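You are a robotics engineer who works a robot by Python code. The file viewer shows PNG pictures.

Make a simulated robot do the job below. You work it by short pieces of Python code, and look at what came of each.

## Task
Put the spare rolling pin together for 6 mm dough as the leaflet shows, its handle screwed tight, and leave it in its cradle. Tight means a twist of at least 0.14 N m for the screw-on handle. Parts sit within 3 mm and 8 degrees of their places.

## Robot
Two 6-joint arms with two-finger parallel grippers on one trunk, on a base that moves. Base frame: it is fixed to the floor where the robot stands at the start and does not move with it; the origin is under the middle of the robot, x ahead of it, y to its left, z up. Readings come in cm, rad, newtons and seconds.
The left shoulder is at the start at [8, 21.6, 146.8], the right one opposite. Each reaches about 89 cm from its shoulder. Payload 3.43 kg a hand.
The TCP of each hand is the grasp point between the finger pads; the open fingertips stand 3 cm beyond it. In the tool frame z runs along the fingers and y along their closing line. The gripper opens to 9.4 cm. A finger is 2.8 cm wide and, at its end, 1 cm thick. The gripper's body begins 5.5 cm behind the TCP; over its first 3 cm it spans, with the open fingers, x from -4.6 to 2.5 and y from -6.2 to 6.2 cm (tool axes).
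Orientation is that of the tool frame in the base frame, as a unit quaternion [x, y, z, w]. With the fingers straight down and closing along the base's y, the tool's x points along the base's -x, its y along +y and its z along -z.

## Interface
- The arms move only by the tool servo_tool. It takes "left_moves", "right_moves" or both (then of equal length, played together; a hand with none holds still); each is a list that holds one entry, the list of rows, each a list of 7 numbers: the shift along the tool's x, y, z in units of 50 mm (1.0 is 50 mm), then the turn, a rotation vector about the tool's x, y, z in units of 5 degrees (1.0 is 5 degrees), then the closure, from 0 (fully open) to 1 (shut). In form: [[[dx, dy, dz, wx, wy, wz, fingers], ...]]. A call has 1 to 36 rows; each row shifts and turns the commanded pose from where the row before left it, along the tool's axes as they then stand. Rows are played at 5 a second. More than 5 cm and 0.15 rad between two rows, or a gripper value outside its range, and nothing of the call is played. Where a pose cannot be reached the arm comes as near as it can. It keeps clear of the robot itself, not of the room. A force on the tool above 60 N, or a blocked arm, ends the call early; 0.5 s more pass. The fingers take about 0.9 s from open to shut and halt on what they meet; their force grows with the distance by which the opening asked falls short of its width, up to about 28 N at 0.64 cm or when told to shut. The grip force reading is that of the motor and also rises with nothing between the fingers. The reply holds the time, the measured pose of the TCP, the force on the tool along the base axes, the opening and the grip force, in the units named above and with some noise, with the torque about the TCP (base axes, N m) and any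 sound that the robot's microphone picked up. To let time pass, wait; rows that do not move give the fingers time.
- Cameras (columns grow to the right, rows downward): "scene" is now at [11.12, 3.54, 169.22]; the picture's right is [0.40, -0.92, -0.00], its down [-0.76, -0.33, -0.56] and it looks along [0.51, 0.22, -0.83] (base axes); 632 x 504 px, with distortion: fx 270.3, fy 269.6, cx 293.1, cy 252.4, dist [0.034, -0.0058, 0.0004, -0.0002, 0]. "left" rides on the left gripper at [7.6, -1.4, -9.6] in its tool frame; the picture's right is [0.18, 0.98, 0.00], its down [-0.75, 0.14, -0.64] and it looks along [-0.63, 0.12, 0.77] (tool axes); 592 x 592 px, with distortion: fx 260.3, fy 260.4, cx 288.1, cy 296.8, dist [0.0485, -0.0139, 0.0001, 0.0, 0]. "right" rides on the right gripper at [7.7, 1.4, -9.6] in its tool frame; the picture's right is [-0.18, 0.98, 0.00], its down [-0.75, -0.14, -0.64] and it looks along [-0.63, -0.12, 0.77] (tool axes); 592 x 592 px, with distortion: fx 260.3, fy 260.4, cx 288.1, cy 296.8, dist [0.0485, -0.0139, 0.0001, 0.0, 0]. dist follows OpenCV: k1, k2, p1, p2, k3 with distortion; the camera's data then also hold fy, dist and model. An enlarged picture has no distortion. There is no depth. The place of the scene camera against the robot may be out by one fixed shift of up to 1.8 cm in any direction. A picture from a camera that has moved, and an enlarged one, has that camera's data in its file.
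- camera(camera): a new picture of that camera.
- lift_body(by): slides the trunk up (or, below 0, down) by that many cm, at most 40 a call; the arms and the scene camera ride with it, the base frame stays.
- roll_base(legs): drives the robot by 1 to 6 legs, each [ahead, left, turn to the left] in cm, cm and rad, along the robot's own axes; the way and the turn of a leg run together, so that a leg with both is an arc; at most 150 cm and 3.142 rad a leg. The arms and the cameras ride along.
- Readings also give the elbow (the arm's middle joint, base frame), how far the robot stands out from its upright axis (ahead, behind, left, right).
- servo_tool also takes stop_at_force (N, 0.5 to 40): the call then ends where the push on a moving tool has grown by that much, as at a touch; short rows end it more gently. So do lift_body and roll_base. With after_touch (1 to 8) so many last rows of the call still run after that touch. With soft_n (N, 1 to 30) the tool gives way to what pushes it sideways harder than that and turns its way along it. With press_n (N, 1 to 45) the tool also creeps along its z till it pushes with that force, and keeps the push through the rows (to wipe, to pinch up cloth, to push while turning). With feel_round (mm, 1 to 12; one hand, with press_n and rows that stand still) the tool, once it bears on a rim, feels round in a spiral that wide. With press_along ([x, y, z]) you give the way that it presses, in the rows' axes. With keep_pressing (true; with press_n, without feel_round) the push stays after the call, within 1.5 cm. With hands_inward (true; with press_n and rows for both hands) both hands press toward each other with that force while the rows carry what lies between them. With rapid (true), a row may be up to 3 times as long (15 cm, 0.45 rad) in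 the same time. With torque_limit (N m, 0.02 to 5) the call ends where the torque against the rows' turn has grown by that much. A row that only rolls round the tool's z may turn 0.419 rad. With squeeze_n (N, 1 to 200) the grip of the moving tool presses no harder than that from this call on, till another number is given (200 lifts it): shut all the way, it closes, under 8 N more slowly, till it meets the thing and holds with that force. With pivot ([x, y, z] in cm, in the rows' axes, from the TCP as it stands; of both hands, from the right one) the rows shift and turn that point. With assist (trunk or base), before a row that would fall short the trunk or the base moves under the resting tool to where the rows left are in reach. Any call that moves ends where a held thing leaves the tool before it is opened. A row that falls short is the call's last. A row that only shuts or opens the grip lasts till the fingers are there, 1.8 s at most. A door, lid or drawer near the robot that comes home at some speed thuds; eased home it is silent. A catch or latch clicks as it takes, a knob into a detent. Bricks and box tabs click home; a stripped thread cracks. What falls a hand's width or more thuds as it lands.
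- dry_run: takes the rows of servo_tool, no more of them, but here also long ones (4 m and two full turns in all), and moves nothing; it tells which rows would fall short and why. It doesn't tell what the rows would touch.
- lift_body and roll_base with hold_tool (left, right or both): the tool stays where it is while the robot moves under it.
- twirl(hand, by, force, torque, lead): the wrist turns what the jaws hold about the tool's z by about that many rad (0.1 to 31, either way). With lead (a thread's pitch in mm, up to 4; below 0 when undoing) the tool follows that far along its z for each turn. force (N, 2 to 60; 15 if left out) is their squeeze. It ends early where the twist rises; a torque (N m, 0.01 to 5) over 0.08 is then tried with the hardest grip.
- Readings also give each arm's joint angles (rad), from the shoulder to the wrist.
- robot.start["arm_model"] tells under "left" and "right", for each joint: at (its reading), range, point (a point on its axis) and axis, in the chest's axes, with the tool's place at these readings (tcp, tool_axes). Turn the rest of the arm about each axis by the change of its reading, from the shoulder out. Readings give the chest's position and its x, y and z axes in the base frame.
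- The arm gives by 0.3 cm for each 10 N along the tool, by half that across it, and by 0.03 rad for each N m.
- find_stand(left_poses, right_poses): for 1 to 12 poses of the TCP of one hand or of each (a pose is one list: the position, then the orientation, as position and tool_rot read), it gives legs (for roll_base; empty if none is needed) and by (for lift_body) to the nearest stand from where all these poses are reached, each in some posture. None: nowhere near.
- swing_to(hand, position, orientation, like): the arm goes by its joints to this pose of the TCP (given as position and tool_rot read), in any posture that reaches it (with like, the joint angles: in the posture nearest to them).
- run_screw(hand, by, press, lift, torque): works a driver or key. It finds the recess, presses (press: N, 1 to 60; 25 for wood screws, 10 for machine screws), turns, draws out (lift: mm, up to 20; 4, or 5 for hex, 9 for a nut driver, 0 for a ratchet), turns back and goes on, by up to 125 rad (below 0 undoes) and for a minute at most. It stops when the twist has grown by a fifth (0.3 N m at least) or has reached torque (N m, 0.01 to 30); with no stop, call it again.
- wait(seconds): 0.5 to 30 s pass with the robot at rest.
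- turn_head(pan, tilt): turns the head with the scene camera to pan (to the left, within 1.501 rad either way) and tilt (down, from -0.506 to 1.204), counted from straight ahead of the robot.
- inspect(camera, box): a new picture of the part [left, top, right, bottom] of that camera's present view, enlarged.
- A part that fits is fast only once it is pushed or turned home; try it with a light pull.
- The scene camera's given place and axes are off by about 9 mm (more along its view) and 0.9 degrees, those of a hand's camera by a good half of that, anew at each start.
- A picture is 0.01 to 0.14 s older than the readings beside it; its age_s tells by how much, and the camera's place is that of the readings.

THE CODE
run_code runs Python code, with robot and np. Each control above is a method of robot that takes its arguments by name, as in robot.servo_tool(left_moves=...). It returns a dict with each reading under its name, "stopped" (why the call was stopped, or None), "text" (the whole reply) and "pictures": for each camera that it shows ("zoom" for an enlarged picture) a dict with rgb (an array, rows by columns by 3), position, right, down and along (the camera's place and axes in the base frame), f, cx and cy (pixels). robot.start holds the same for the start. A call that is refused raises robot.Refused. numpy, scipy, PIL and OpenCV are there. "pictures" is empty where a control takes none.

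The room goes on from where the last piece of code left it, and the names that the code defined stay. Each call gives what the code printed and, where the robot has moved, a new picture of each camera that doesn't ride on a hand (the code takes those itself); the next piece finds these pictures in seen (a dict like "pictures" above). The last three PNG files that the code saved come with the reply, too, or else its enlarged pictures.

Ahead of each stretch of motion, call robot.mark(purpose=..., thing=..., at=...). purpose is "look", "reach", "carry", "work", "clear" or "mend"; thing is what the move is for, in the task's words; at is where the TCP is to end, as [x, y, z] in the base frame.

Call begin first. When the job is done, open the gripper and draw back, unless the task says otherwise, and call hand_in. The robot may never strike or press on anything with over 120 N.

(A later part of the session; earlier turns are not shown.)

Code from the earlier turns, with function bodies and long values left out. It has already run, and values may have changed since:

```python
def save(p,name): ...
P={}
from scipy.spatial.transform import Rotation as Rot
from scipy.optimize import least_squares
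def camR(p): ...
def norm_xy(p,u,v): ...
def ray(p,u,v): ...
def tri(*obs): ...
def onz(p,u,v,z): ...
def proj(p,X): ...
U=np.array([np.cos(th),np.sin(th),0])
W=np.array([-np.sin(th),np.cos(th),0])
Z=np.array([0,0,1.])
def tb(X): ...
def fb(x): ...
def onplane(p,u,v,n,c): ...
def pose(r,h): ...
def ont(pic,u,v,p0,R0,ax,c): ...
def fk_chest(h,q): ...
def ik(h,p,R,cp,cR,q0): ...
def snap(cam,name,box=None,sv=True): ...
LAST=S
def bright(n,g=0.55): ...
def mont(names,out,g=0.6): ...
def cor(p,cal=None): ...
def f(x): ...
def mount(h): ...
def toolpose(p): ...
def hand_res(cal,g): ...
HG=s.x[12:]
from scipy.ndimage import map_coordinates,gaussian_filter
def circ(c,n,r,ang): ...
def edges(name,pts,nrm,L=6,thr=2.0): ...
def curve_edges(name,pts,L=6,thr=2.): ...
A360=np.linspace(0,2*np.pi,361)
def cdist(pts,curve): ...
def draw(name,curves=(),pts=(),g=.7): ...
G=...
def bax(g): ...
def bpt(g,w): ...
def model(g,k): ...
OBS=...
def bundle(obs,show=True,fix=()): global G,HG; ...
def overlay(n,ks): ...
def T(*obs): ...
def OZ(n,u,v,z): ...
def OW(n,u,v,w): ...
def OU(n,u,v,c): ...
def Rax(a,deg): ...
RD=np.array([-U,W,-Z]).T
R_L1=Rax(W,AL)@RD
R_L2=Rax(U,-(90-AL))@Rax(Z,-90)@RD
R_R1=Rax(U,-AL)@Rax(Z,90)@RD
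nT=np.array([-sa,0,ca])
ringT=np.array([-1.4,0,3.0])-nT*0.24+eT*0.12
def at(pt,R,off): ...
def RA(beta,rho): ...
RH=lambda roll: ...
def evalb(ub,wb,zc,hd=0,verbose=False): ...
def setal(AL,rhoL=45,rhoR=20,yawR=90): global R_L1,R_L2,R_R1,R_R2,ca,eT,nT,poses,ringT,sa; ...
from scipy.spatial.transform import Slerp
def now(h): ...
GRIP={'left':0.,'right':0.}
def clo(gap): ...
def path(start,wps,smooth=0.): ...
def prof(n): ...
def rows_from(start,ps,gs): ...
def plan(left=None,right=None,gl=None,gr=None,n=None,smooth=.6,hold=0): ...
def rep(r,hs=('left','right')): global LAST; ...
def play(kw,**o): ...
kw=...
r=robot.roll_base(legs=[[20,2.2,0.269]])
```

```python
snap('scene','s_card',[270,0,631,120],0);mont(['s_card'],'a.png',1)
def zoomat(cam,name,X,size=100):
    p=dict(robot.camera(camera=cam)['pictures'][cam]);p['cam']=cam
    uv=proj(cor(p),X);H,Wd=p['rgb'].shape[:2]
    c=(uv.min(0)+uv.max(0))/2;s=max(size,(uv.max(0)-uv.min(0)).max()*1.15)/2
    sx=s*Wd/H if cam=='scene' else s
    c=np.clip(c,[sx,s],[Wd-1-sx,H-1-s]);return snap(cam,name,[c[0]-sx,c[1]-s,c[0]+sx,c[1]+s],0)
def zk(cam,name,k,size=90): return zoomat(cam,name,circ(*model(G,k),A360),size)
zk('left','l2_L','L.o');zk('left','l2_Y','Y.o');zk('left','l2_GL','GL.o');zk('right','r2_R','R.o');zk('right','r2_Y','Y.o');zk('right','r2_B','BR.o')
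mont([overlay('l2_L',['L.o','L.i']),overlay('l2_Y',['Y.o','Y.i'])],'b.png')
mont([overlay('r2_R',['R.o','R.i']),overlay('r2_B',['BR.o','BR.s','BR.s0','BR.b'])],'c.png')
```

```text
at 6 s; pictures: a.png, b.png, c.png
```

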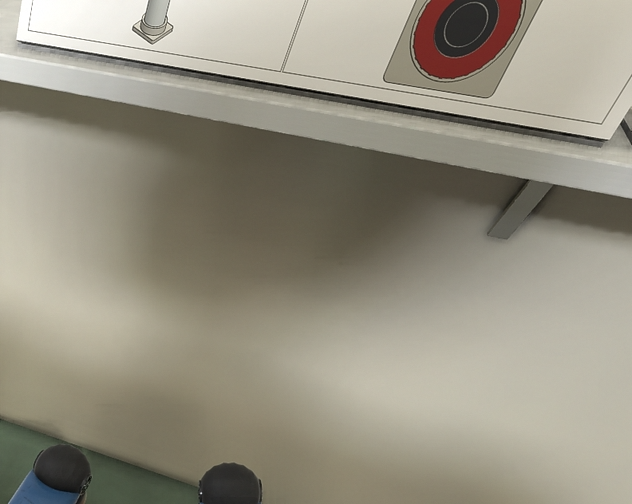

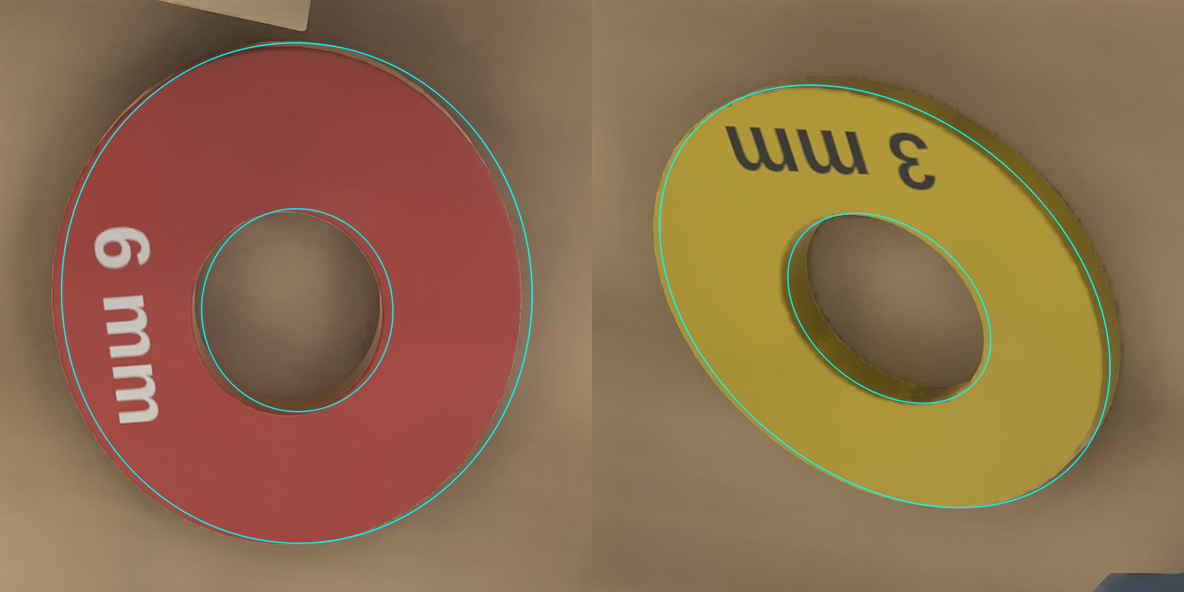

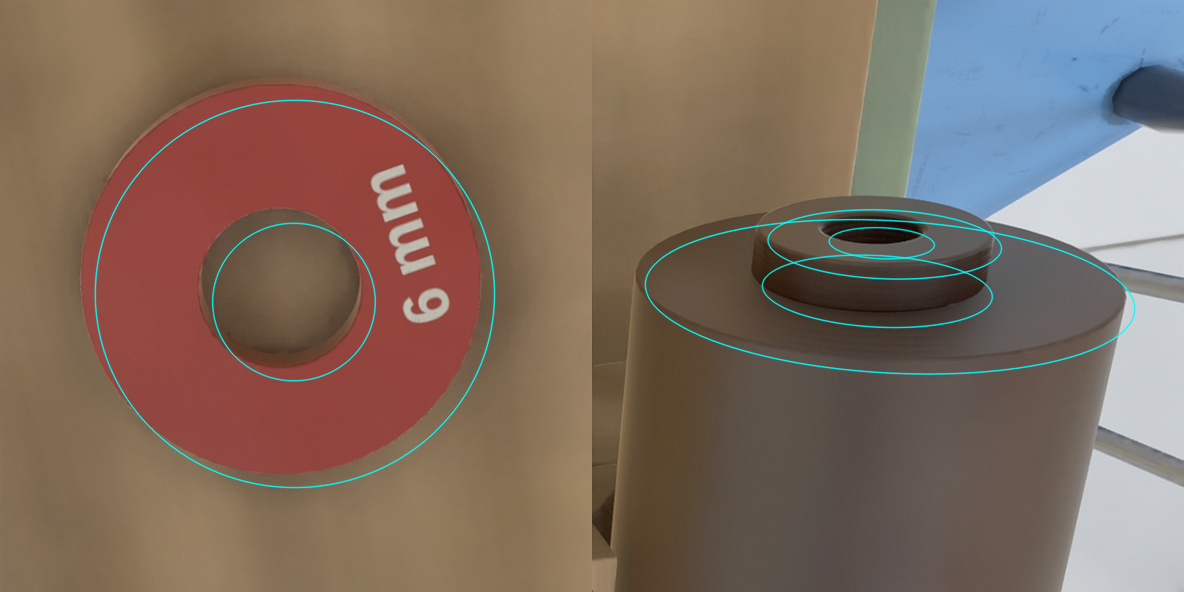

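```python
def auto(name,k,L0=25,arcs=None):
    ang=np.linspace(0,2*np.pi,73)[:-1]
    c0=proj(cor(name),circ(*model(G,k),A360));c=c0.copy();m=c0.mean(0)
    for L in (L0,8,3):
        e=curve_edges(name,c[::5],L,1.5)
        s=least_squares(lambda x:cdist(e,(c0-m)*(1+x[2])+m+x[:2]),[0,0,0],loss='cauchy',x_scale=[1,1,.01],diff_step=None)
        c=(c0-m)*(1+s.x[2])+m+s.x[:2]
    e=e[abs(s.fun)<1.2];return e
OBS+=[('l2_L','L.o',[(52,295),(521,296),(287,546),(283,45)]),('l2_L','L.i',[(191,312),(383,312),(286,211),(287,414)]),
('l2_Y','Y.o',[(61,232),(360,508),(511,365),(210,86)]),('l2_Y','Y.i',[(189,276),(392,340),(255,214),(325,405)]),
('r2_R','R.o',[(80,280),(481,280),(280,474),(280,85)]),('r2_R','R.i',[(198,288),(362,288),(280,208),(280,367)]),
('r2_B','BR.o',[(43,271),(534,296),(330,360),(160,213)]),('r2_B','BR.s',[(166,226),(401,234),(270,195),(295,265)]),('r2_B','BR.s0',[(160,271),(290,312)]),('r2_B','BR.b',[(228,228),(333,231),(280,244),(280,212)])]
OBS.append(('l2_GL','GL.o',auto('l2_GL','GL.o',14)[::6]))
snap('left','l2_f',[180,205,380,330],0);snap('right','r2_f',[185,200,385,330],0)
snap('scene','s2_a',[280,280,385,365],0)
bundle(OBS)
def padc(n,gap):
    p0,R0=toolpose(n);return proj(cor(n),[p0+R0@[HG[0]*i,(gap/2+HG[2])*j,HG[1]] for j in(-1,1) for i in (1,-1)])
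print(padc('l2_f',7.5),padc('r2_f',7.5))
mont([draw('l2_f',pts=[padc('l2_f',7.5)]),draw('r2_f',pts=[padc('r2_f',7.5)])],'a.png')
mont([overlay('l2_L',['L.o','L.i']),overlay('r2_B',['BR.o','BR.s','BR.s0','BR.b'])],'b.png')
mont([overlay('s2_a',['L.o','R.o','Y.o','G.o','BR.o','BR.s'])],'c.png')
```

```text
{'zr': (81.887, 0.068), 'tr': (0.605, 0.037), 'Ro': (3.108, 0.004), 'Ri': (1.272, 0.003), 'uL': (63.685, 0.019), 'wL': (14.031, 0.013), 'uR': (72.517, 0.011), 'wR': (-9.664, 0.011), 'uG': (73.726, 0.022), 'wG': (7.897, 0.021), 'uY': (68.391, 0.016), 'wY': (0.845, 0.012), 'uGL': (66.696, 0.024), 'wGL': (23.236, 0.022), 'ub': (56.69, 0.016), 'yaw': (0.001, 0.001), 'zb': (87.057, 0.063), 'wbl': (17.401, 0.014), 'wbr': (-6.68, 0.012), 'rs': (1.188, 0.005), 'ls': (0.654, 0.008), 'rb': (0.535, 0.005)} {'left': array([ 0.398, -0.152,  0.168,  0.006,  0.002,  0.002]), 'right': array([ 0.295, -0.229,  0.352, -0.003,  0.002,  0.001]), 'scene': array([ 0.083, -0.585, -0.511, -0.002,  0.017, -0.004])} [ 1.367  3.01   0.019  2.361  2.161  3.937 -6.238] 1.0613165438113594
[[ 91.581 178.631]
 [ 91.568 309.727]
 [513.961 249.933]
 [468.172 365.844]] [[ 65.646 253.287]
 [117.228 370.548]
 [492.029 180.107]
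 [496.534 313.   ]]
at 6 s; pictures: a.png, b.png, c.png
```

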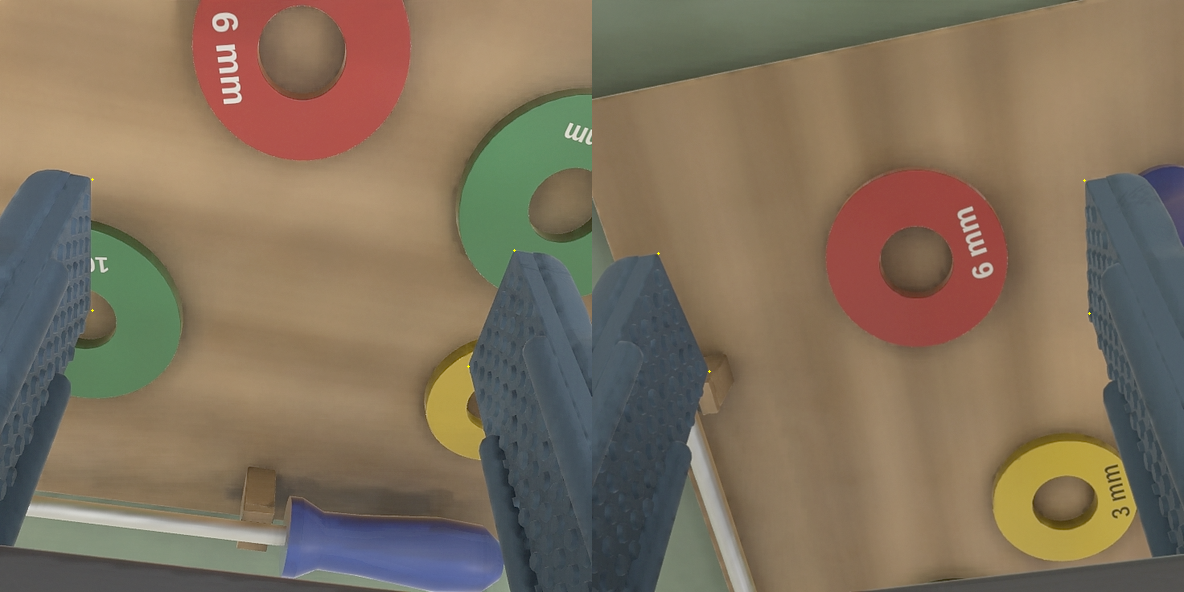

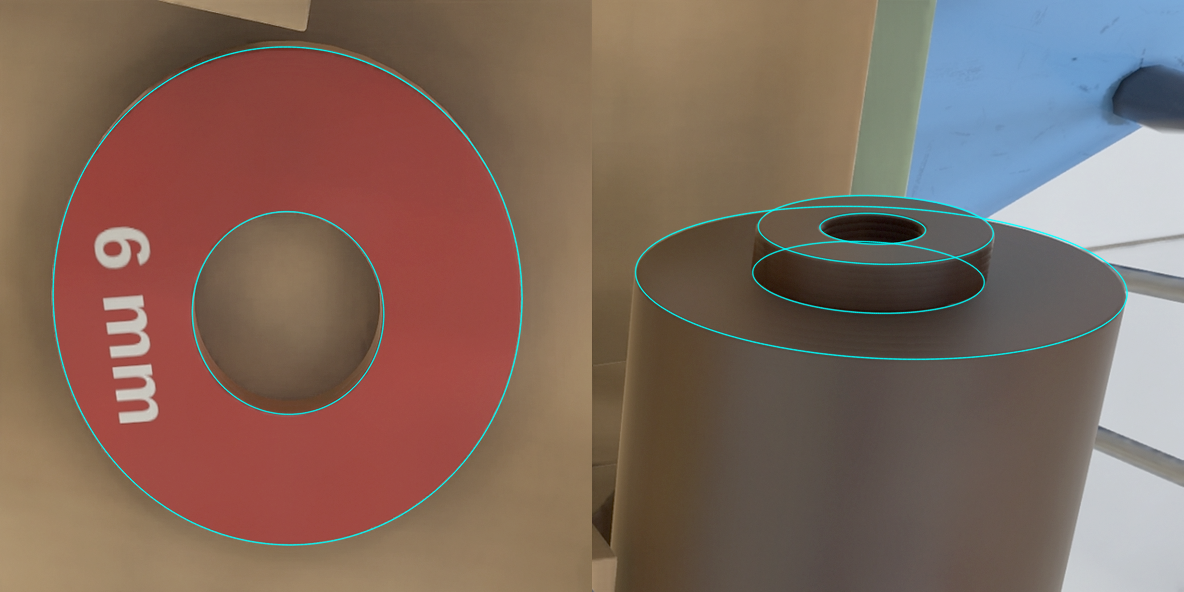

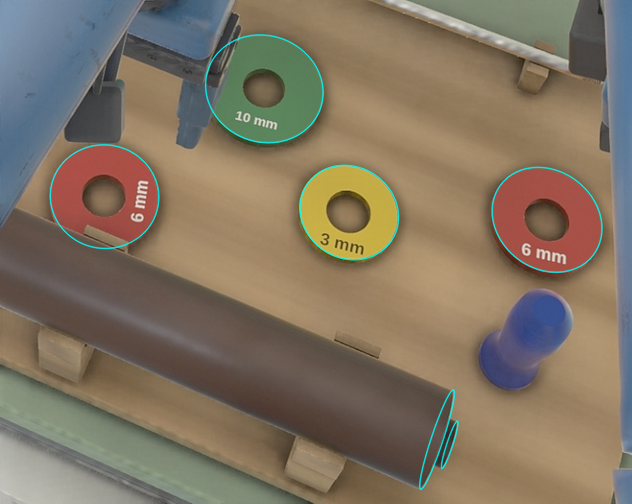

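```python
setal(32)
zbrd=G['zr']-G['tr']
tg=at([G['uL'],G['wL'],zbrd+.3+1.2],R_L1,ringT)
mid=at([G['uL']+.5,G['wL'],zbrd+.3+5],Rax(W,20)@RD,ringT)
kw,tr=plan(left=[mid,tg]);d=robot.dry_run(**kw)['text'];print(d)
if d.startswith('every'):
    robot.mark(purpose='reach',thing='left 6 mm ring',at=(tg[0]-1.2*Z).tolist())
    r=play(kw)
def err(h,tg):
    p,R=now(h);print('  err pos',tb(p-tg[0]),'rot deg',np.degrees(tb(Rot.from_matrix(R@tg[1].T).as_rotvec())))
err('left',tg)
zk('left','l3_L','L.o',190);mont([overlay('l3_L',['L.o','L.i'])],'a.png')
```

```text
every row is in reach
t 7.9 stopped: None ["left joints allow a turn about the tool's z of: [3.142, -2.793]"]
  left tcp [64.323 14.16  85.942] F [0. 0. 0.] T [0.02 0.   0.03] gap 7.5 0.1 q [-0.148, 0.412, 0.0, 0.897, 0.084, -1.862, 0.15]
  err pos [0.116 0.128 0.114] rot deg [0.029 0.163 0.031]
at 8 s; pictures: scene, a.png
```

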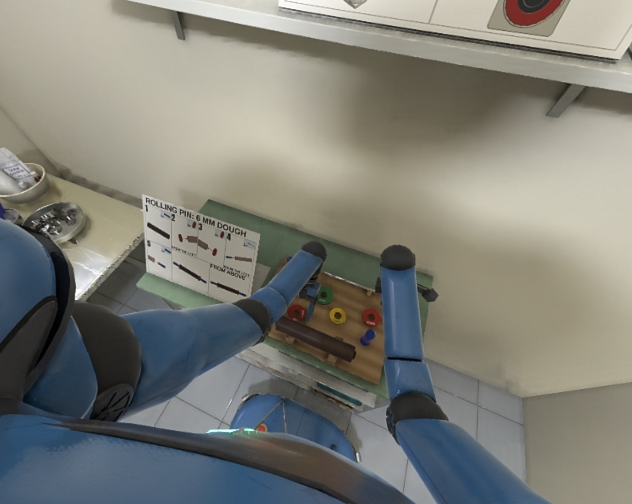

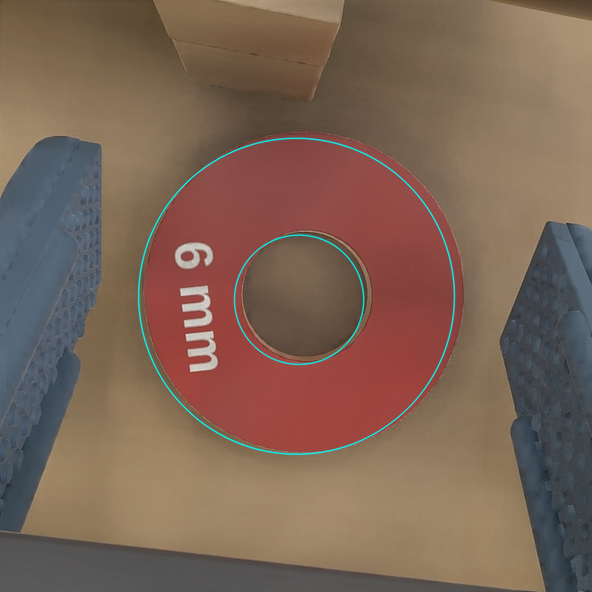

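```python
def fitc(name,circs,c0,n0,free_n=False,Ls=(14,6,3),thr=1.5,mask=None,prior=None,show=True):
    """circs: list of (axial offset, radius[, angle array]); returns centre, normal in the picture's base frame"""
    p=cor(name);n0=np.array(n0,float);a=np.cross(n0,U);a/=np.linalg.norm(a);b=np.cross(n0,a)
    x=np.zeros(5 if free_n else 3)
    def geo(x):
        n=n0+(a*x[3]+b*x[4] if free_n else 0);return c0+x[:3],n/np.linalg.norm(n)
    def cur(x,ci,ang=A360):
        c,n=geo(x);return proj(p,circ(c+n*ci[0],n,ci[1],ang))
    for L in Ls:
        E=[curve_edges(name,cur(x,ci,ci[2] if len(ci)>2 else A360[::3]),L,thr) for ci in circs]
        if mask: E=[e[mask(e)] for e in E]
        s=least_squares(lambda x:np.concatenate([cdist(e,cur(x,ci)) for e,ci in zip(E,circs) if len(e)]+([prior(*geo(x))] if prior else [])),x,loss='cauchy',f_scale=max(.6,L/6))
        x=s.x
    c,n=geo(x)
    if show: print(name,'c',tb(c),'n',tb(n),'inl',int((abs(s.fun)<1).sum()),'/',len(s.fun))
    return c,n,[cur(x,ci) for ci in circs],E
c,n,cs,E=fitc('l3_L',[(0,G['Ro']),(0,G['Ri'])],fb([G['uL'],G['wL']+.1,G['zr']]),Z)
mont([draw('l3_L',cs,E)],'a.png')
print(tb(LAST['left_position']),tb(np.array(LAST['chest position'])+np.array(LAST['chest axes']).T@fk_chest('left',LAST['left_joint angles'])[0]))
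```

```text
l3_L c [63.583 14.157 82.067] n [0. 0. 1.] inl 169 / 242
[64.318 14.003 85.82 ] [64.258 13.947 85.849]
at 8 s; pictures: a.png
```

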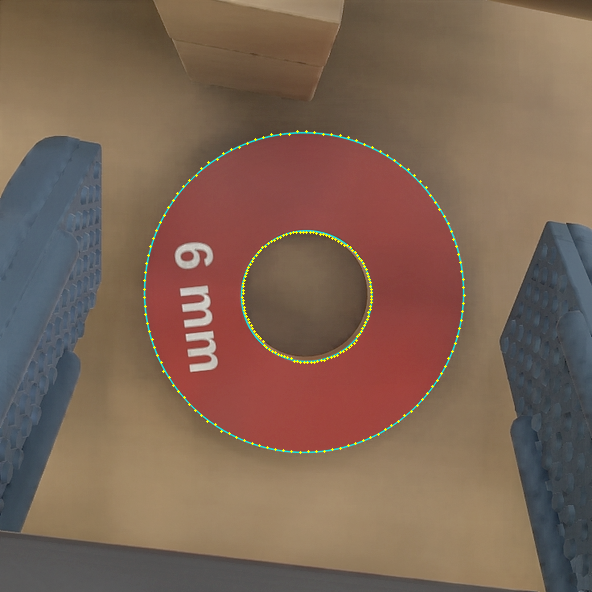

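```python
def step(h,d,rot=(0,0,0),about=None,n=None,g=None,hold=0,dry=False,**o):
    """relative move in board axes (cm, deg), rotation about a tool-frame point"""
    p,R=now(h);off=np.zeros(3) if about is None else np.array(about,float)
    d=fb(np.array(d,float));rv=np.radians(fb(np.array(rot,float)))
    n=n or max(1,int(np.ceil(max(np.linalg.norm(d)/1.,np.linalg.norm(rv)/.08))))
    tr=[]
    for i in range(1,n+1):
        R2=Rot.from_rotvec(rv*i/n).as_matrix()@R;tr.append((p+R@off+d*i/n-R2@off,R2))
    g=GRIP[h] if g is None else g
    kw={h+'_moves':[rows_from((p,R),tr,[g]*n)+[[0.]*6+[g]]*hold]}
    if dry: return kw
    return play(kw,**o)
def grip(h,g,n=1,**o): return play({h+'_moves':[[[0.]*6+[g]]*n]},**o)
r=step('left',[-.2,0,-1.22],n=3,stop_at_force=3)
r=grip('left',1,squeeze_n=14)
zk('left','l4_L','L.o',190)
c,n,cs,E=fitc('l4_L',[(0,G['Ro']),(0,G['Ri'])],fb([G['uL'],G['wL'],G['zr']]),Z)
p,R=toolpose('l4_L');print((c-.3*Z-p)@R,ringT)
mont([draw('l4_L',cs)],'a.png')
```

```text
t 9.2 stopped: stopped in row 3 (left hand): the force on the tool changed by as much as was asked; the commanded pose now lies on the row's line, as far along as the tool got ["left joints allow a turn about the tool's z of: [3.142, -2.793]", "stopped in row 3 (left hand): the force on the tool changed by as much as was asked; the commanded pose now lies on the row's line, as far along as the tool got"]
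  left tcp [63.969 13.977 84.899] F [-0.7 -0.   1.4] T [ 0.01 -0.01 -0.01] gap 7.5 0.1 q [-0.15, 0.419, 0.0, 0.853, 0.084, -1.826, 0.15]
t 10.4 stopped: None ["left joints allow a turn about the tool's z of: [3.142, -2.793]"]
  left tcp [64.207 14.117 84.871] F [ 0.2 -0.4  0.3] T [-0.05  0.01 -0.01] gap 6.08 11.9 q [-0.148, 0.422, 0.0, 0.846, 0.082, -1.824, 0.148]
l4_L c [63.641 14.122 81.878] n [0. 0. 1.] inl 159 / 242
[-1.274  0.004  3.09 ] [-1.171  0.     2.86 ]
at 10 s; pictures: scene, a.png
```

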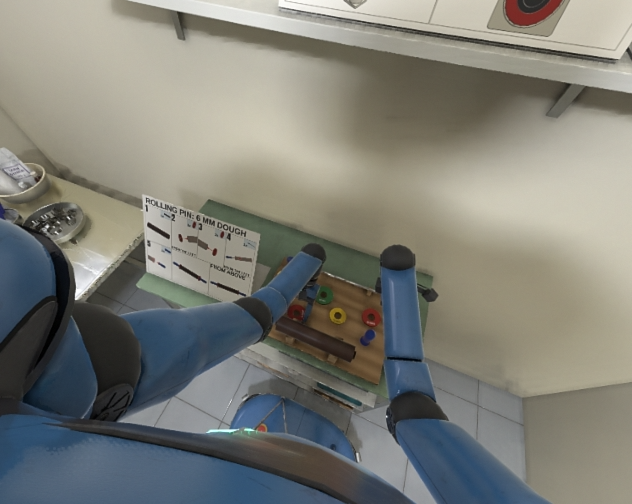

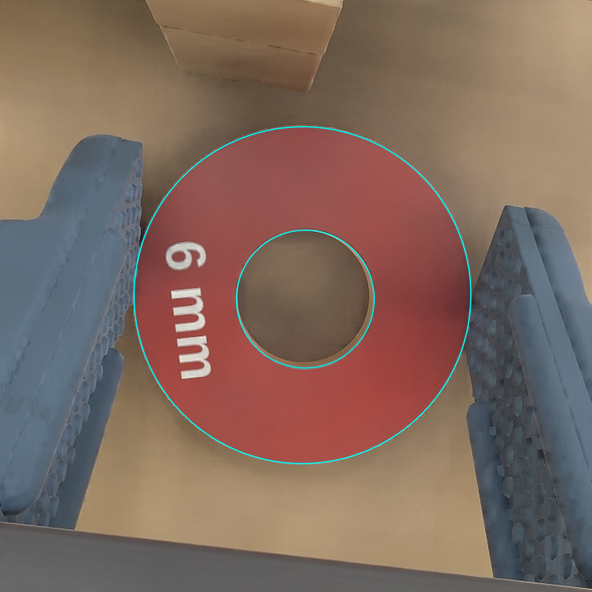

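```python
robot.mark(purpose='carry',thing='left 6 mm ring',at=at([56.7,17.7,87.1],R_L2,ringT)[0].tolist())
r=step('left',[.4,.2,1.6],n=2)
snap('left','l5',[175,180,385,390],0)
p,R=toolpose('l5')
c,n,cs,E=fitc('l5',[(0,G['Ro']),(0,G['Ri'])],p+R@(np.array([-1.274,0,3.09])-.3*nT),-R@nT,True)
print((c-.3*n-p)@R,-n@R,nT)
mont([draw('l5',cs)],'a.png')
def boxpts(lo,hi,st=.7):
    ax=[np.linspace(l,h,max(2,int((h-l)/st)+2)) for l,h in zip(lo,hi)];g=np.stack(np.meshgrid(*ax),-1).reshape(-1,3)
    return g[(np.isclose(g,lo)|np.isclose(g,hi)).any(1)]
def handpts(h,gap):
    s=-1 if h=='left' else 1;g=gap/2
    f=np.r_[boxpts([-1.4,g,1],[1.4,g+1,3.1]),boxpts([-1.4,g,-5],[1.4,g+1.5,1]),boxpts([-2,g,-7.5],[2,g+1.5,-5])]
    return {'fing':(np.r_[f,f*[1,-1,1]],0),'body':(boxpts([-4.6,-4.6,-11],[2.5,4.6,-5.5]),0),'cam':(np.array([[8.4,s*1.4,-10.6],[6,s,-11.5]]),2.),'wrist':(np.array([[0,0,z] for z in(-13,-15,-17,-19,-20.5)]),4.2)}
def sbox(X,lo,hi):
    q=np.maximum(np.array(lo)-X,X-np.array(hi));return np.linalg.norm(np.maximum(q,0),axis=1)+np.minimum(q.max(1),0)
def scyl(X,c,ax,r,a,b):
    o=[i for i in range(3) if i!=ax];q=np.c_[np.linalg.norm(X[:,o]-c,axis=1)-r,np.maximum(a-X[:,ax],X[:,ax]-b)]
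    return np.linalg.norm(np.maximum(q,0),axis=1)+np.minimum(q.max(1),0)
def sleaf(X):
    u=X[:,0]+(X[:,1]-30)*.025
    q=np.c_[-(u-57.8)*.866+(X[:,2]-80.2)*.5,29.8-X[:,1],X[:,1]-74,X[:,2]-107,u-75];return np.linalg.norm(np.maximum(q,0),axis=1)+np.minimum(q.max(1),0)
ENV={'board':lambda X:sbox(X,[53,-16.7,80],[82.8,27.6,81.5]),'table':lambda X:sbox(X,[51,-27.5,77],[99,75,80.4]),
'barrel':lambda X:np.minimum(scyl(X,[56.7,87.15],1,2.5,-6.7,17.4),scyl(X,[56.7,87.15],1,1.2,-7.35,18.05)),
'cradle':lambda X:np.minimum(sbox(X,[53.1,10.9,81],[60.3,13.5,86]),sbox(X,[53.1,-2.9,81],[60.3,-.4,86])),'leaf':sleaf,
'rings':lambda X:np.min([scyl(X,c,2,r,81,82.1) for c,r in(([66.7,23.2],3.5),([73.7,7.9],3.5),([68.4,.85],2.8),([74.9,23.6],2.8))],0),
'handle':lambda X:scyl(X,[64.05,-9.8],2,1.6,81,90.3),
'axle':lambda X:np.minimum(scyl(X,[81.15,84.1],1,1.,-10.4,16.4),scyl(X,[81.15,84.1],1,1.6,16.4,25.3)),'wall':lambda X:99-X[:,0]}
def check(h,tr,gap,held=None,skip=(),lim=2.):
    parts=handpts(h,gap);best={};q=np.array(LAST[h+'_joint angles']);cp=np.array(LAST['chest position']);cR=np.array(LAST['chest axes']).T
    if held is not None: parts['held']=held
    for i,(p,R) in enumerate(tr):
        q,e=ik(h,p,R,cp,cR,q);J=fk_chest(h,q)[2]@cR.T+cp
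        items=[(k,tb(p+X@R.T),r) for k,(X,r) in parts.items()]+[('fore',tb(np.linspace(J[4],J[5],10)),4.6),('elb',tb(np.linspace(J[3],J[4],4)),5.5)]
        for k,X,r in items:
            for e_,fn in ENV.items():
                if e_ in skip: continue
                d=fn(X).min()-r
                if d<best.get((k,e_),(lim,))[0]: best[k,e_]=(round(float(d),2),i)
    print(h,len(tr),best,'q',q)
def ringpts(c,n):
    a=np.cross(n,[0,1,0]);t=A360[::10]
    return np.concatenate([c+n*o+r*(np.outer(np.cos(t),a)+np.outer(np.sin(t),[0,1,0])) for o in(-.3,.3) for r in (1.3,2.2,3.1)]),0
ringL=np.array([-1.27,0,3.07])
R_L2=RA(58,42)
tgL=at([56.7,19.1,87.1],R_L2,ringL)
sl=Slerp([0,1],Rot.from_matrix([R_L1,R_L2]))
wps=[at([64.3,16.5,87],sl(.25).as_matrix(),ringL),at([62,20.5,89],sl(.6).as_matrix(),ringL),at([57.5,21,87.6],sl(.95).as_matrix(),ringL),tgL]
kw,tr=plan(left=wps);print(robot.dry_run(**kw)['text']);check('left',tr['left'],6.1,ringpts(ringL,nT))
```

```text
t 11.3 stopped: None ["left joints allow a turn about the tool's z of: [3.142, -2.793]"]
  left tcp [64.318 14.163 86.529] F [-0.1  0.8 -0.7] T [ 0.04  0.02 -0.02] gap 6.08 12.2 q [-0.143, 0.405, 0.0, 0.929, 0.082, -1.888, 0.148]
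l5 c [63.761 14.157 83.562] n [0.02  0.006 1.   ] inl 191 / 242
[-1.26  -0.001  3.066] [-0.515 -0.003  0.857] [-0.53   0.     0.848]
every row is in reach
left 22 {('fing', 'board'): (1.2, 21), ('fing', 'cradle'): (0.46, 3), ('held', 'board'): (1.56, 0), ('held', 'cradle'): (0.54, 0), ('fing', 'barrel'): (-0.31, 8), ('held', 'barrel'): (0.75, 21), ('cam', 'leaf'): (1.8, 21)} q [ 0.728 -0.107  0.     1.314  1.071 -1.71  -2.854]
at 11 s; pictures: scene, a.png
```

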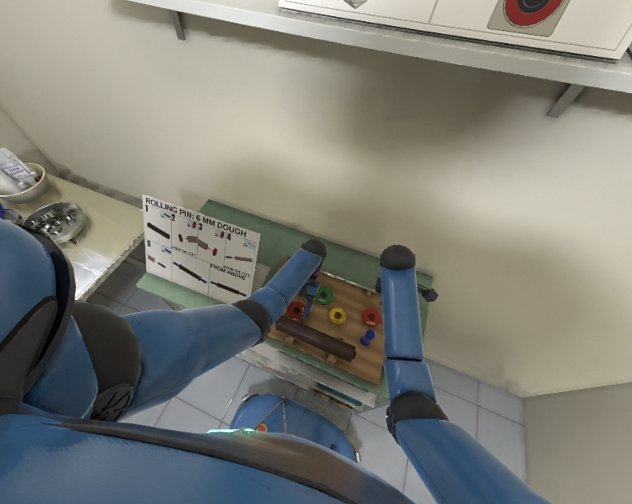

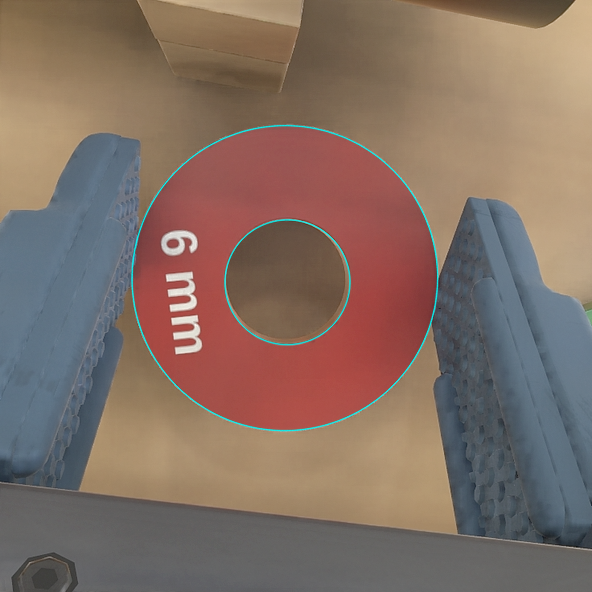

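```python
wps=[at([66,16.5,86.5],sl(.22).as_matrix(),ringL),at([64,21,88.5],sl(.55).as_matrix(),ringL),at([57.5,21.3,87.6],sl(.93).as_matrix(),ringL),tgL]
tgR=at([G['uR'],G['wR'],81.55+.3+1.2],R_R1,ringT)
kw,tr=plan(left=wps,right=[tgR]);d=robot.dry_run(**kw)['text'];print(d);check('left',tr['left'],6.1,ringpts(ringL,nT),lim=2.5);check('right',tr['right'],7.5,lim=2.5)
print(min(np.linalg.norm((a[0]-20.5*a[1][:,2])-(b[0]-20.5*b[1][:,2])) for a,b in zip(tr['left'],tr['right'])))
```

```text
every row is in reach
left 22 {('fing', 'board'): (1.2, 21), ('fing', 'cradle'): (1.22, 0), ('fing', 'rings'): (2.14, 1), ('held', 'board'): (1.56, 0), ('held', 'cradle'): (0.63, 0), ('fing', 'barrel'): (1.26, 8), ('fing', 'leaf'): (2.44, 12), ('held', 'barrel'): (0.75, 21), ('fing', 'table'): (2.3, 21), ('cam', 'leaf'): (1.8, 21)} q [ 0.728 -0.107  0.     1.314  1.071 -1.71  -2.854]
right 22 {('fing', 'handle'): (1.54, 10), ('fing', 'board'): (1.23, 21), ('fing', 'axle'): (2.41, 21), ('fing', 'table'): (2.33, 21)} q [-0.492  0.541  0.     0.689 -0.487 -1.522 -0.983]
22.531386788138708
at 11 s; pictures: scene
```

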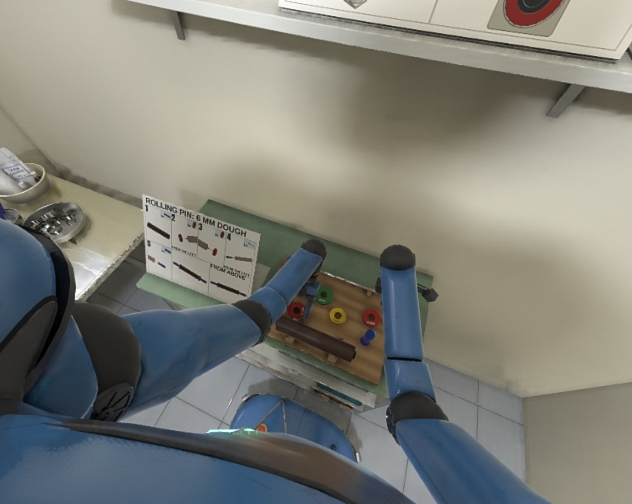

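```python
kw,tr=plan(left=wps)
robot.mark(purpose='carry',thing='left 6 mm ring',at=at([56.7,17.7,87.1],R_L2,ringL)[0].tolist())
r=play(kw);err('left',tgL)
snap('left','l6',[175,180,385,390],0);snap('left','l6z',[228,232,328,332],0)
zoomat('scene','s6',fb([[56.7,18.5,87.1]]),45)
mont([overlay('l6',['BL.s','BL.b']),'l6z'],'a.png');mont(['s6'],'b.png')
```

```text
t 16.1 stopped: stopped in row 22 (left hand): the held thing left the tool; the commanded pose is now the measured one ["left joints allow a turn about the tool's z of: [0.0, -5.76]", 'stopped in row 22 (left hand): the held thing left the tool; the commanded pose is now the measured one']
  left tcp [56.555 22.608 87.225] F [-0.4 -0.4 -0.5] T [ 0.   -0.03  0.02] gap 4.9 0.1 q [0.728, -0.105, 0.0, 1.312, 1.072, -1.705, -2.848]
  err pos [ 0.219  0.143 -0.08 ] rot deg [0.1   0.196 0.388]
at 18 s; pictures: scene, a.png, b.png
```

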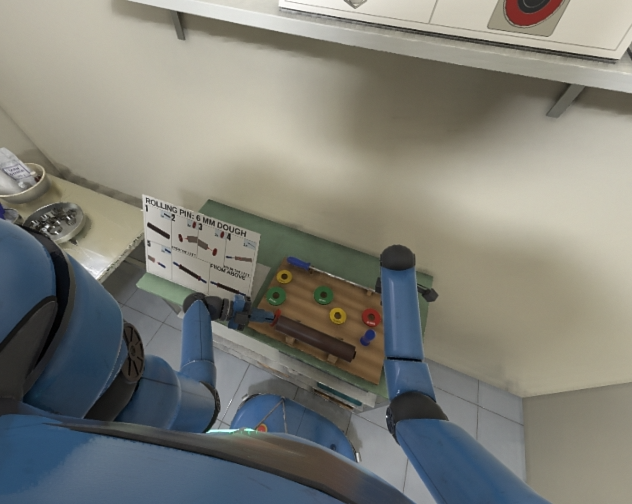

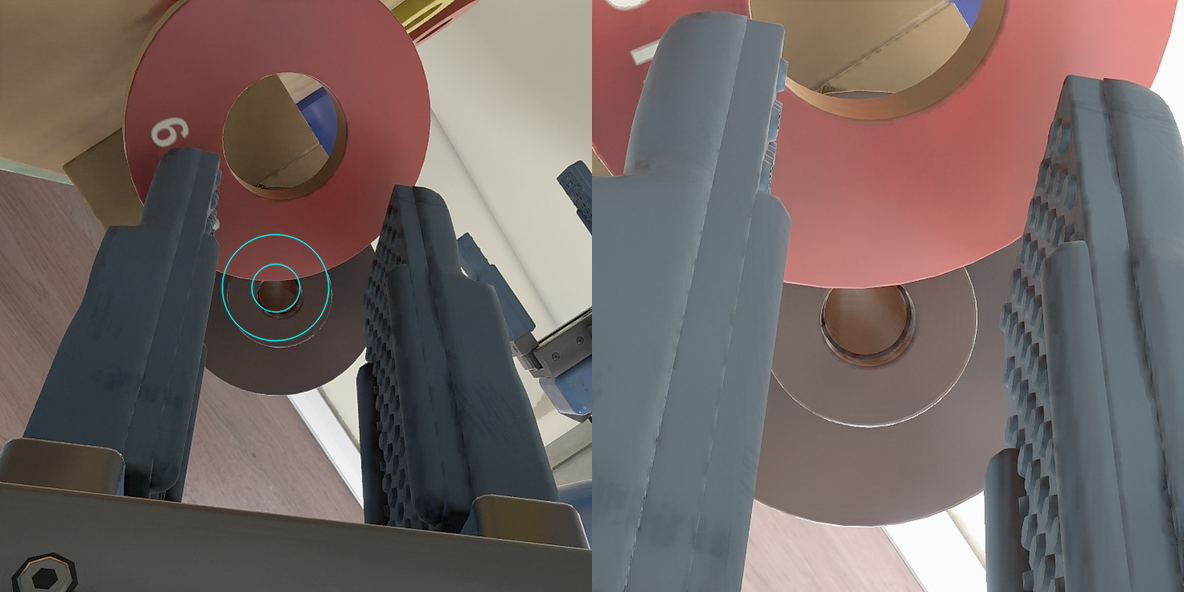

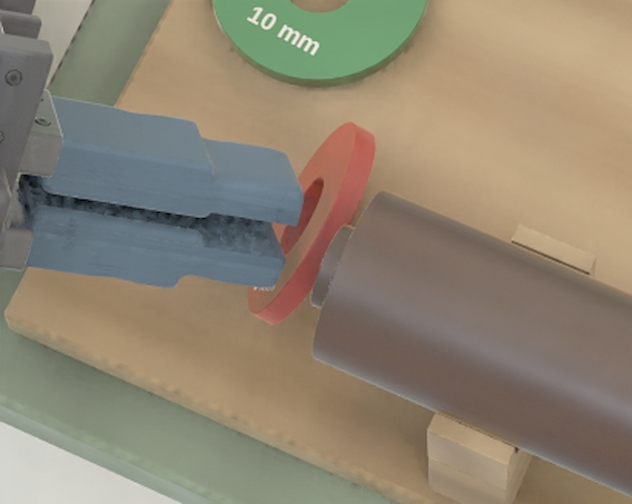

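```python
snap('left','l7',[175,140,405,370],0);snap('left','l7f',None,0)
zoomat('scene','s7',fb([[56.7,18.5,86.1]]),55)
snap('right','r7',None,0)
mont(['l7','l7f'],'a.png');mont(['s7','r7'],'b.png',.8)
print(tb(toolpose('l7')[0]),P['l7']['age_s'])
```

```text
[56.464 22.639 87.267] 0.026
at 18 s; pictures: a.png, b.png
```

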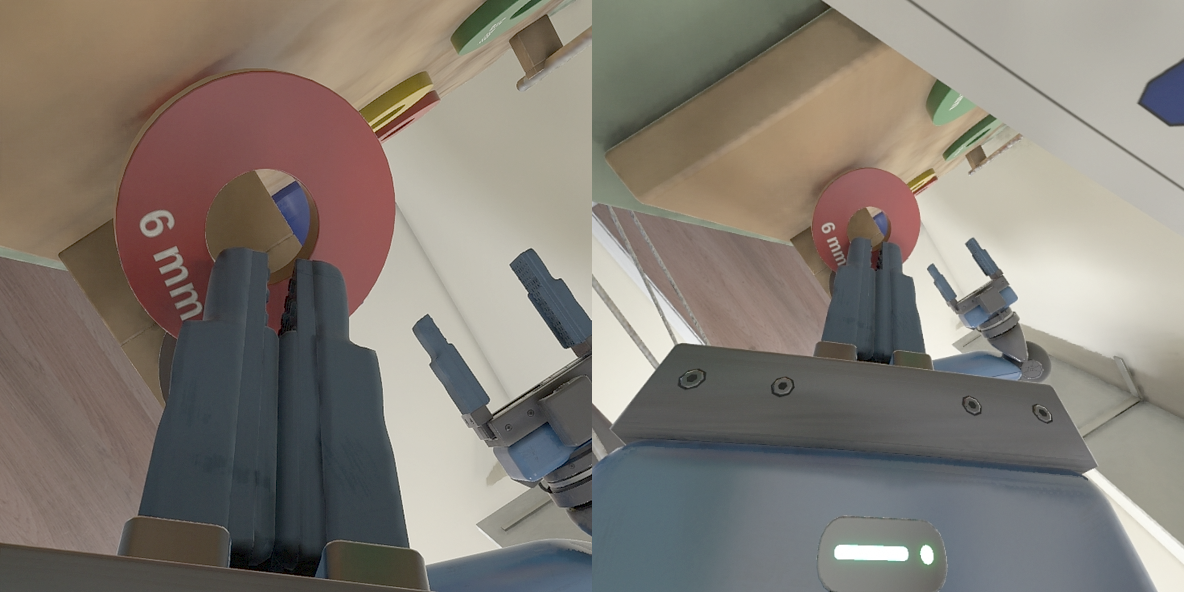

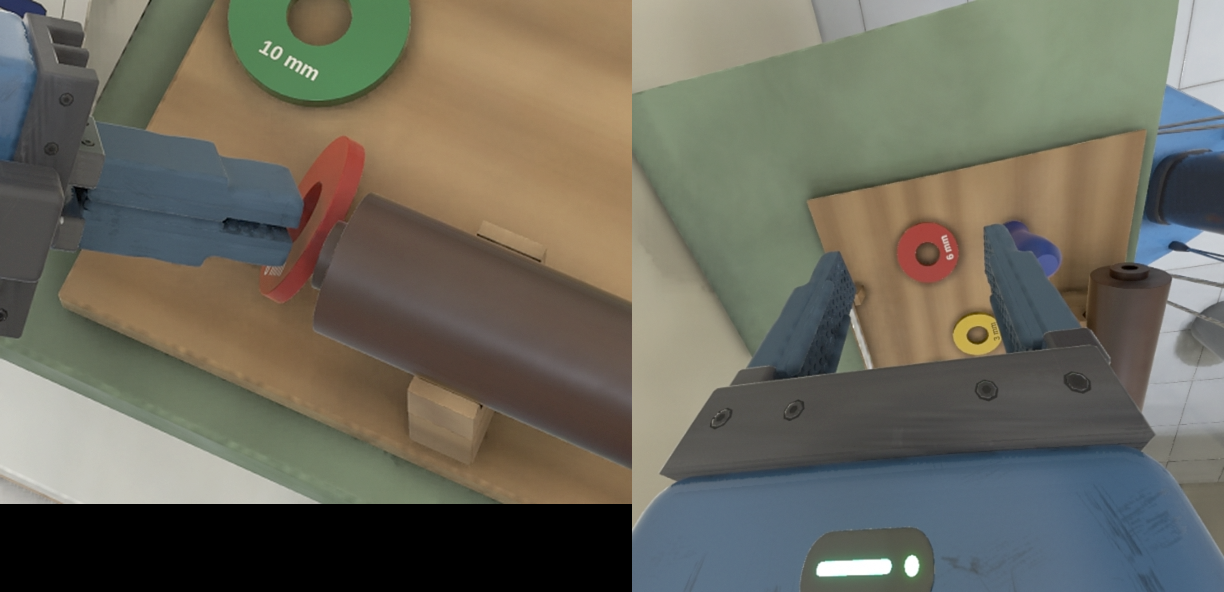

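```python
def fitpts(obs,c0,n0,fix_n=False):
    n0=np.array(n0,float);a=np.cross(n0,U);a/=np.linalg.norm(a);b=np.cross(n0,a)
    def geo(x):
        n=n0+(0 if fix_n else a*x[3]+b*x[4]);return c0+x[:3],n/np.linalg.norm(n)
    def f(x):
        c,n=geo(x);return np.concatenate([cdist(np.array(pts,float),proj(cor(nm),circ(c+n*o,n,r,A360))) for nm,o,r,pts in obs])
    s=least_squares(f,np.zeros(3 if fix_n else 5));c,n=geo(s.x);print('c',tb(c),'n',tb(n),'res',s.fun.round(1));return c,n
c,n=fitpts([('l7',0,G['Ro'],[(116,215),(255,72),(395,205),(176,337),(352,312),(150,122)]),('l7',0,G['Ri'],[(205,228),(262,168),(320,225),(211,257),(308,263)])],fb([58,19,84.6]),W)
c,n,cs,E=fitc('l7',[(0,G['Ro']),(0,G['Ri'])],c,n,True,Ls=(3,2),mask=lambda e:~((e[:,0]>178)&(e[:,0]<352)&(e[:,1]>250)))
cb,nb=fitpts([('l6z',0,G['rs'],[(385,318),(275,427),(180,370),(373,270)]),('l6z',0,G['rb'],[(228,318),(324,318),(276,367)]),('l6z',-G['ls'],G['Ro']-.6,[(275,526),(163,499),(390,490)])],fb([56.7,18.05,87.1]),W,True)
p,R=toolpose('l7');print('fingertips',tb(p+R@[-1.4,0,3.1]),tb(p+R@[1.4,0,3.1]),[(p+R@[i*1.4,j,3.1]-c)@n for i in(-1,1) for j in(-4.8,0,4.8)])
mont([draw('l7',cs),draw('s7',[proj(cor('s7'),circ(c,n,3.1,A360)),proj(cor('s7'),circ(c-.6*n,n,3.1,A360)),proj(cor('s7'),circ(cb,nb,1.19,A360))])],'a.png')
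cRing,nRing=c-.3*n,n
```

```text
c [58.399 19.653 84.491] n [-0.046  0.912  0.408] res [ 0.4  1.4  0.9  0.3  1.4 -2.2  0.1 -0.6 -1.2 -0.3 -2.6]
l7 c [58.38  19.749 84.506] n [-0.019  0.91   0.415] inl 156 / 165
c [56.577 17.713 87.236] n [-0.  1.  0.] res [-1.7 -2.  -1.4 -0.7  0.1  0.8 -0.2  1.2  0.5  1.2]
fingertips [56.788 19.27  86.926] [58.359 20.764 85.154] [np.float64(-0.6814183448138388), np.float64(0.5978808946498855), np.float64(1.8771801341136254), np.float64(-0.0871445370314343), np.float64(1.1921547024323056), np.float64(2.471453941896042)]
at 18 s; pictures: a.png
```

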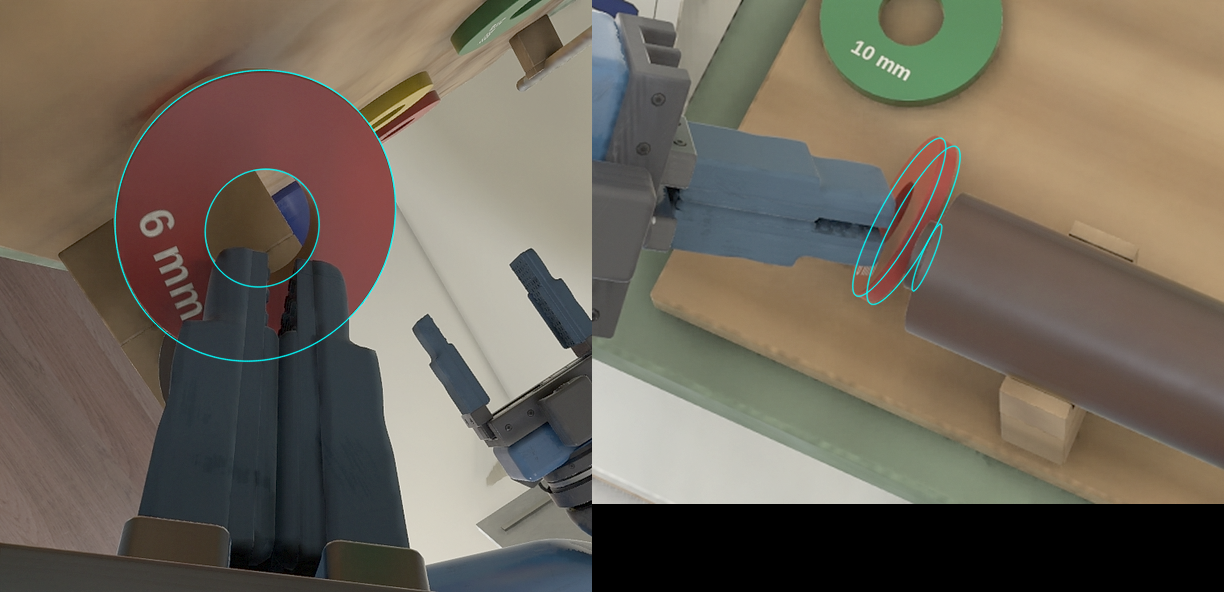

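```python
ringD=np.array([-.1,0,2.0])
R_g=RA(31,3)
tg=at(tb(cRing),R_g,ringD);pre=(tg[0]-R_g[:,2]*2.8+W*.6,R_g)
def sring(X):
    d=X-tb(cRing);a=d@tb(nRing);q=np.c_[np.linalg.norm(d-np.outer(a,tb(nRing)),axis=1)-3.1,abs(a)-.3];return np.linalg.norm(np.maximum(q,0),axis=1)+np.minimum(q.max(1),0)
ENV['ring']=sring
p,R=now('left')
kw,tr=plan(left=[(p+fb([0,1,1]),R),pre],gl=clo(7.6),smooth=.3);print(robot.dry_run(**kw)['text'])
for gap in (0,3,5,7.6): check('left',tr['left'],gap,lim=1.5)
check('left',[tg],7.6)
```

```text
every row is in reach
left 10 {('fing', 'ring'): (0.91, 9)} q [ 0.395 -0.102  0.     1.653  0.521 -1.71  -1.947]
left 10 {('fing', 'ring'): (0.67, 0)} q [ 0.395 -0.102  0.     1.653  0.521 -1.71  -1.947]
left 10 {('fing', 'ring'): (0.66, 0)} q [ 0.395 -0.102  0.     1.653  0.521 -1.71  -1.947]
left 10 {('fing', 'board'): (0.93, 0), ('fing', 'ring'): (0.77, 0)} q [ 0.395 -0.102  0.     1.653  0.521 -1.71  -1.947]
left 1 {('fing', 'board'): (0.92, 0), ('fing', 'barrel'): (1.15, 0), ('fing', 'rings'): (1.34, 0), ('fing', 'ring'): (0.7, 0)} q [ 0.332 -0.107  0.     1.582  0.526 -1.613 -1.932]
at 18 s; pictures: scene
```

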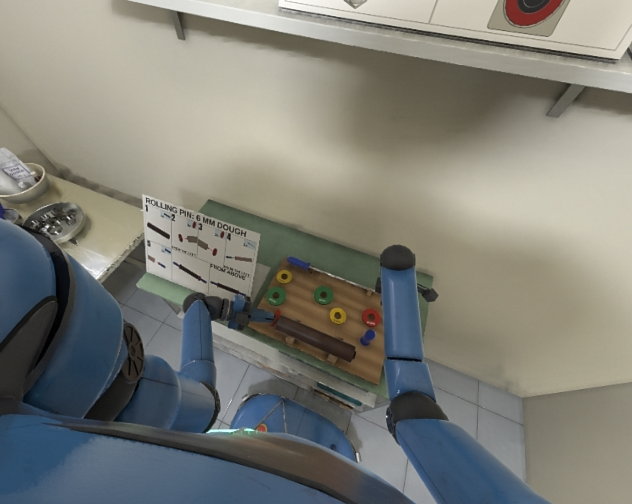

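```python
robot.mark(purpose='mend',thing='left 6 mm ring',at=tg[0].tolist())
r=play(kw);err('left',pre)
snap('left','l8',[175,170,385,380],0)
c,n,cs,E=fitc('l8',[(0,G['Ro']),(0,G['Ri'])],cRing+.3*nRing,nRing,True)
mont([draw('l8',cs)],'a.png')
```

```text
t 20.3 stopped: None ["left joints allow a turn about the tool's z of: [1.047, -4.887]"]
  left tcp [58.242 22.671 88.55 ] F [0.3 0.1 0.9] T [ 0.01 -0.    0.02] gap 7.6 0.0 q [0.389, -0.105, 0.0, 1.662, 0.52, -1.714, -1.934]
  err pos [0.069 0.036 0.111] rot deg [0.12  0.267 0.104]
l8 c [58.398 19.721 84.369] n [-0.04   0.909  0.415] inl 201 / 242
at 20 s; pictures: scene, a.png
```

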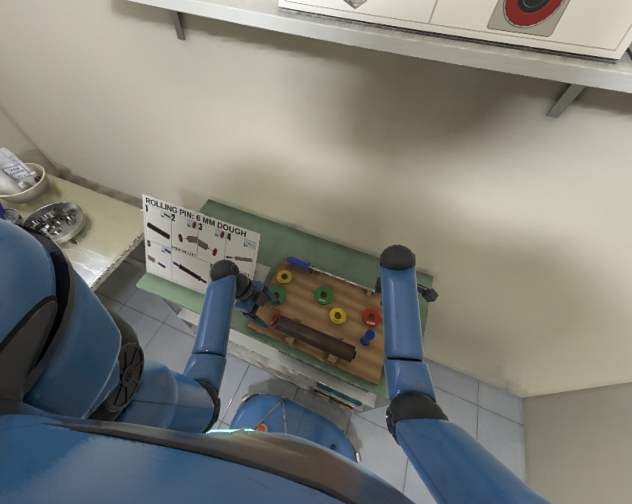

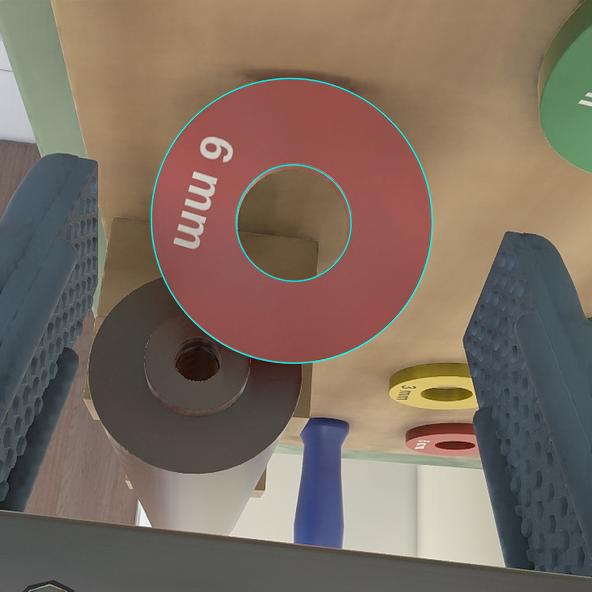

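```python
cRing,nRing=c-.3*n,n
print(R_g[:,1]@nRing)
R_g=Rax(Z,.5)@R_g
tg=at(tb(cRing)+[0,0,.05],R_g,ringD)
kw,tr=plan(left=[tg],n=4);r=play(kw,stop_at_force=4)
r=grip('left',1,squeeze_n=15)
snap('left','l9',[175,170,385,380],0)
c,n,cs,E=fitc('l9',[(0,G['Ro']),(0,G['Ri'])],cRing+.3*nRing,nRing,True,Ls=(25,10,4,2))
p,R=toolpose('l9');ringL,nL=(c-.3*n-p)@R,-n@R;print(ringL,nL)
mont([draw('l9',cs)],'a.png')
```

```text
-0.0187059473726407
t 21.9 stopped: None ["left joints allow a turn about the tool's z of: [1.047, -4.887]"]
  left tcp [58.306 20.494 86.053] F [ 0.5 -0.5  0.6] T [ 0.   -0.03  0.  ] gap 7.6 0.1 q [0.33, -0.113, 0.0, 1.587, 0.531, -1.606, -1.925]
t 23.1 stopped: None ["left joints allow a turn about the tool's z of: [1.047, -4.887]"]
  left tcp [58.387 20.577 85.985] F [-0.1 -0.7  1.1] T [-0.01  0.02  0.  ] gap 6.07 12.9 q [0.328, -0.112, 0.0, 1.585, 0.531, -1.606, -1.923]
l9 c [58.51  19.813 84.44 ] n [0.027 0.915 0.403] inl 184 / 242
[-0.032  0.016  1.966] [-0.578 -0.054  0.814]
at 23 s; pictures: scene, a.png
```

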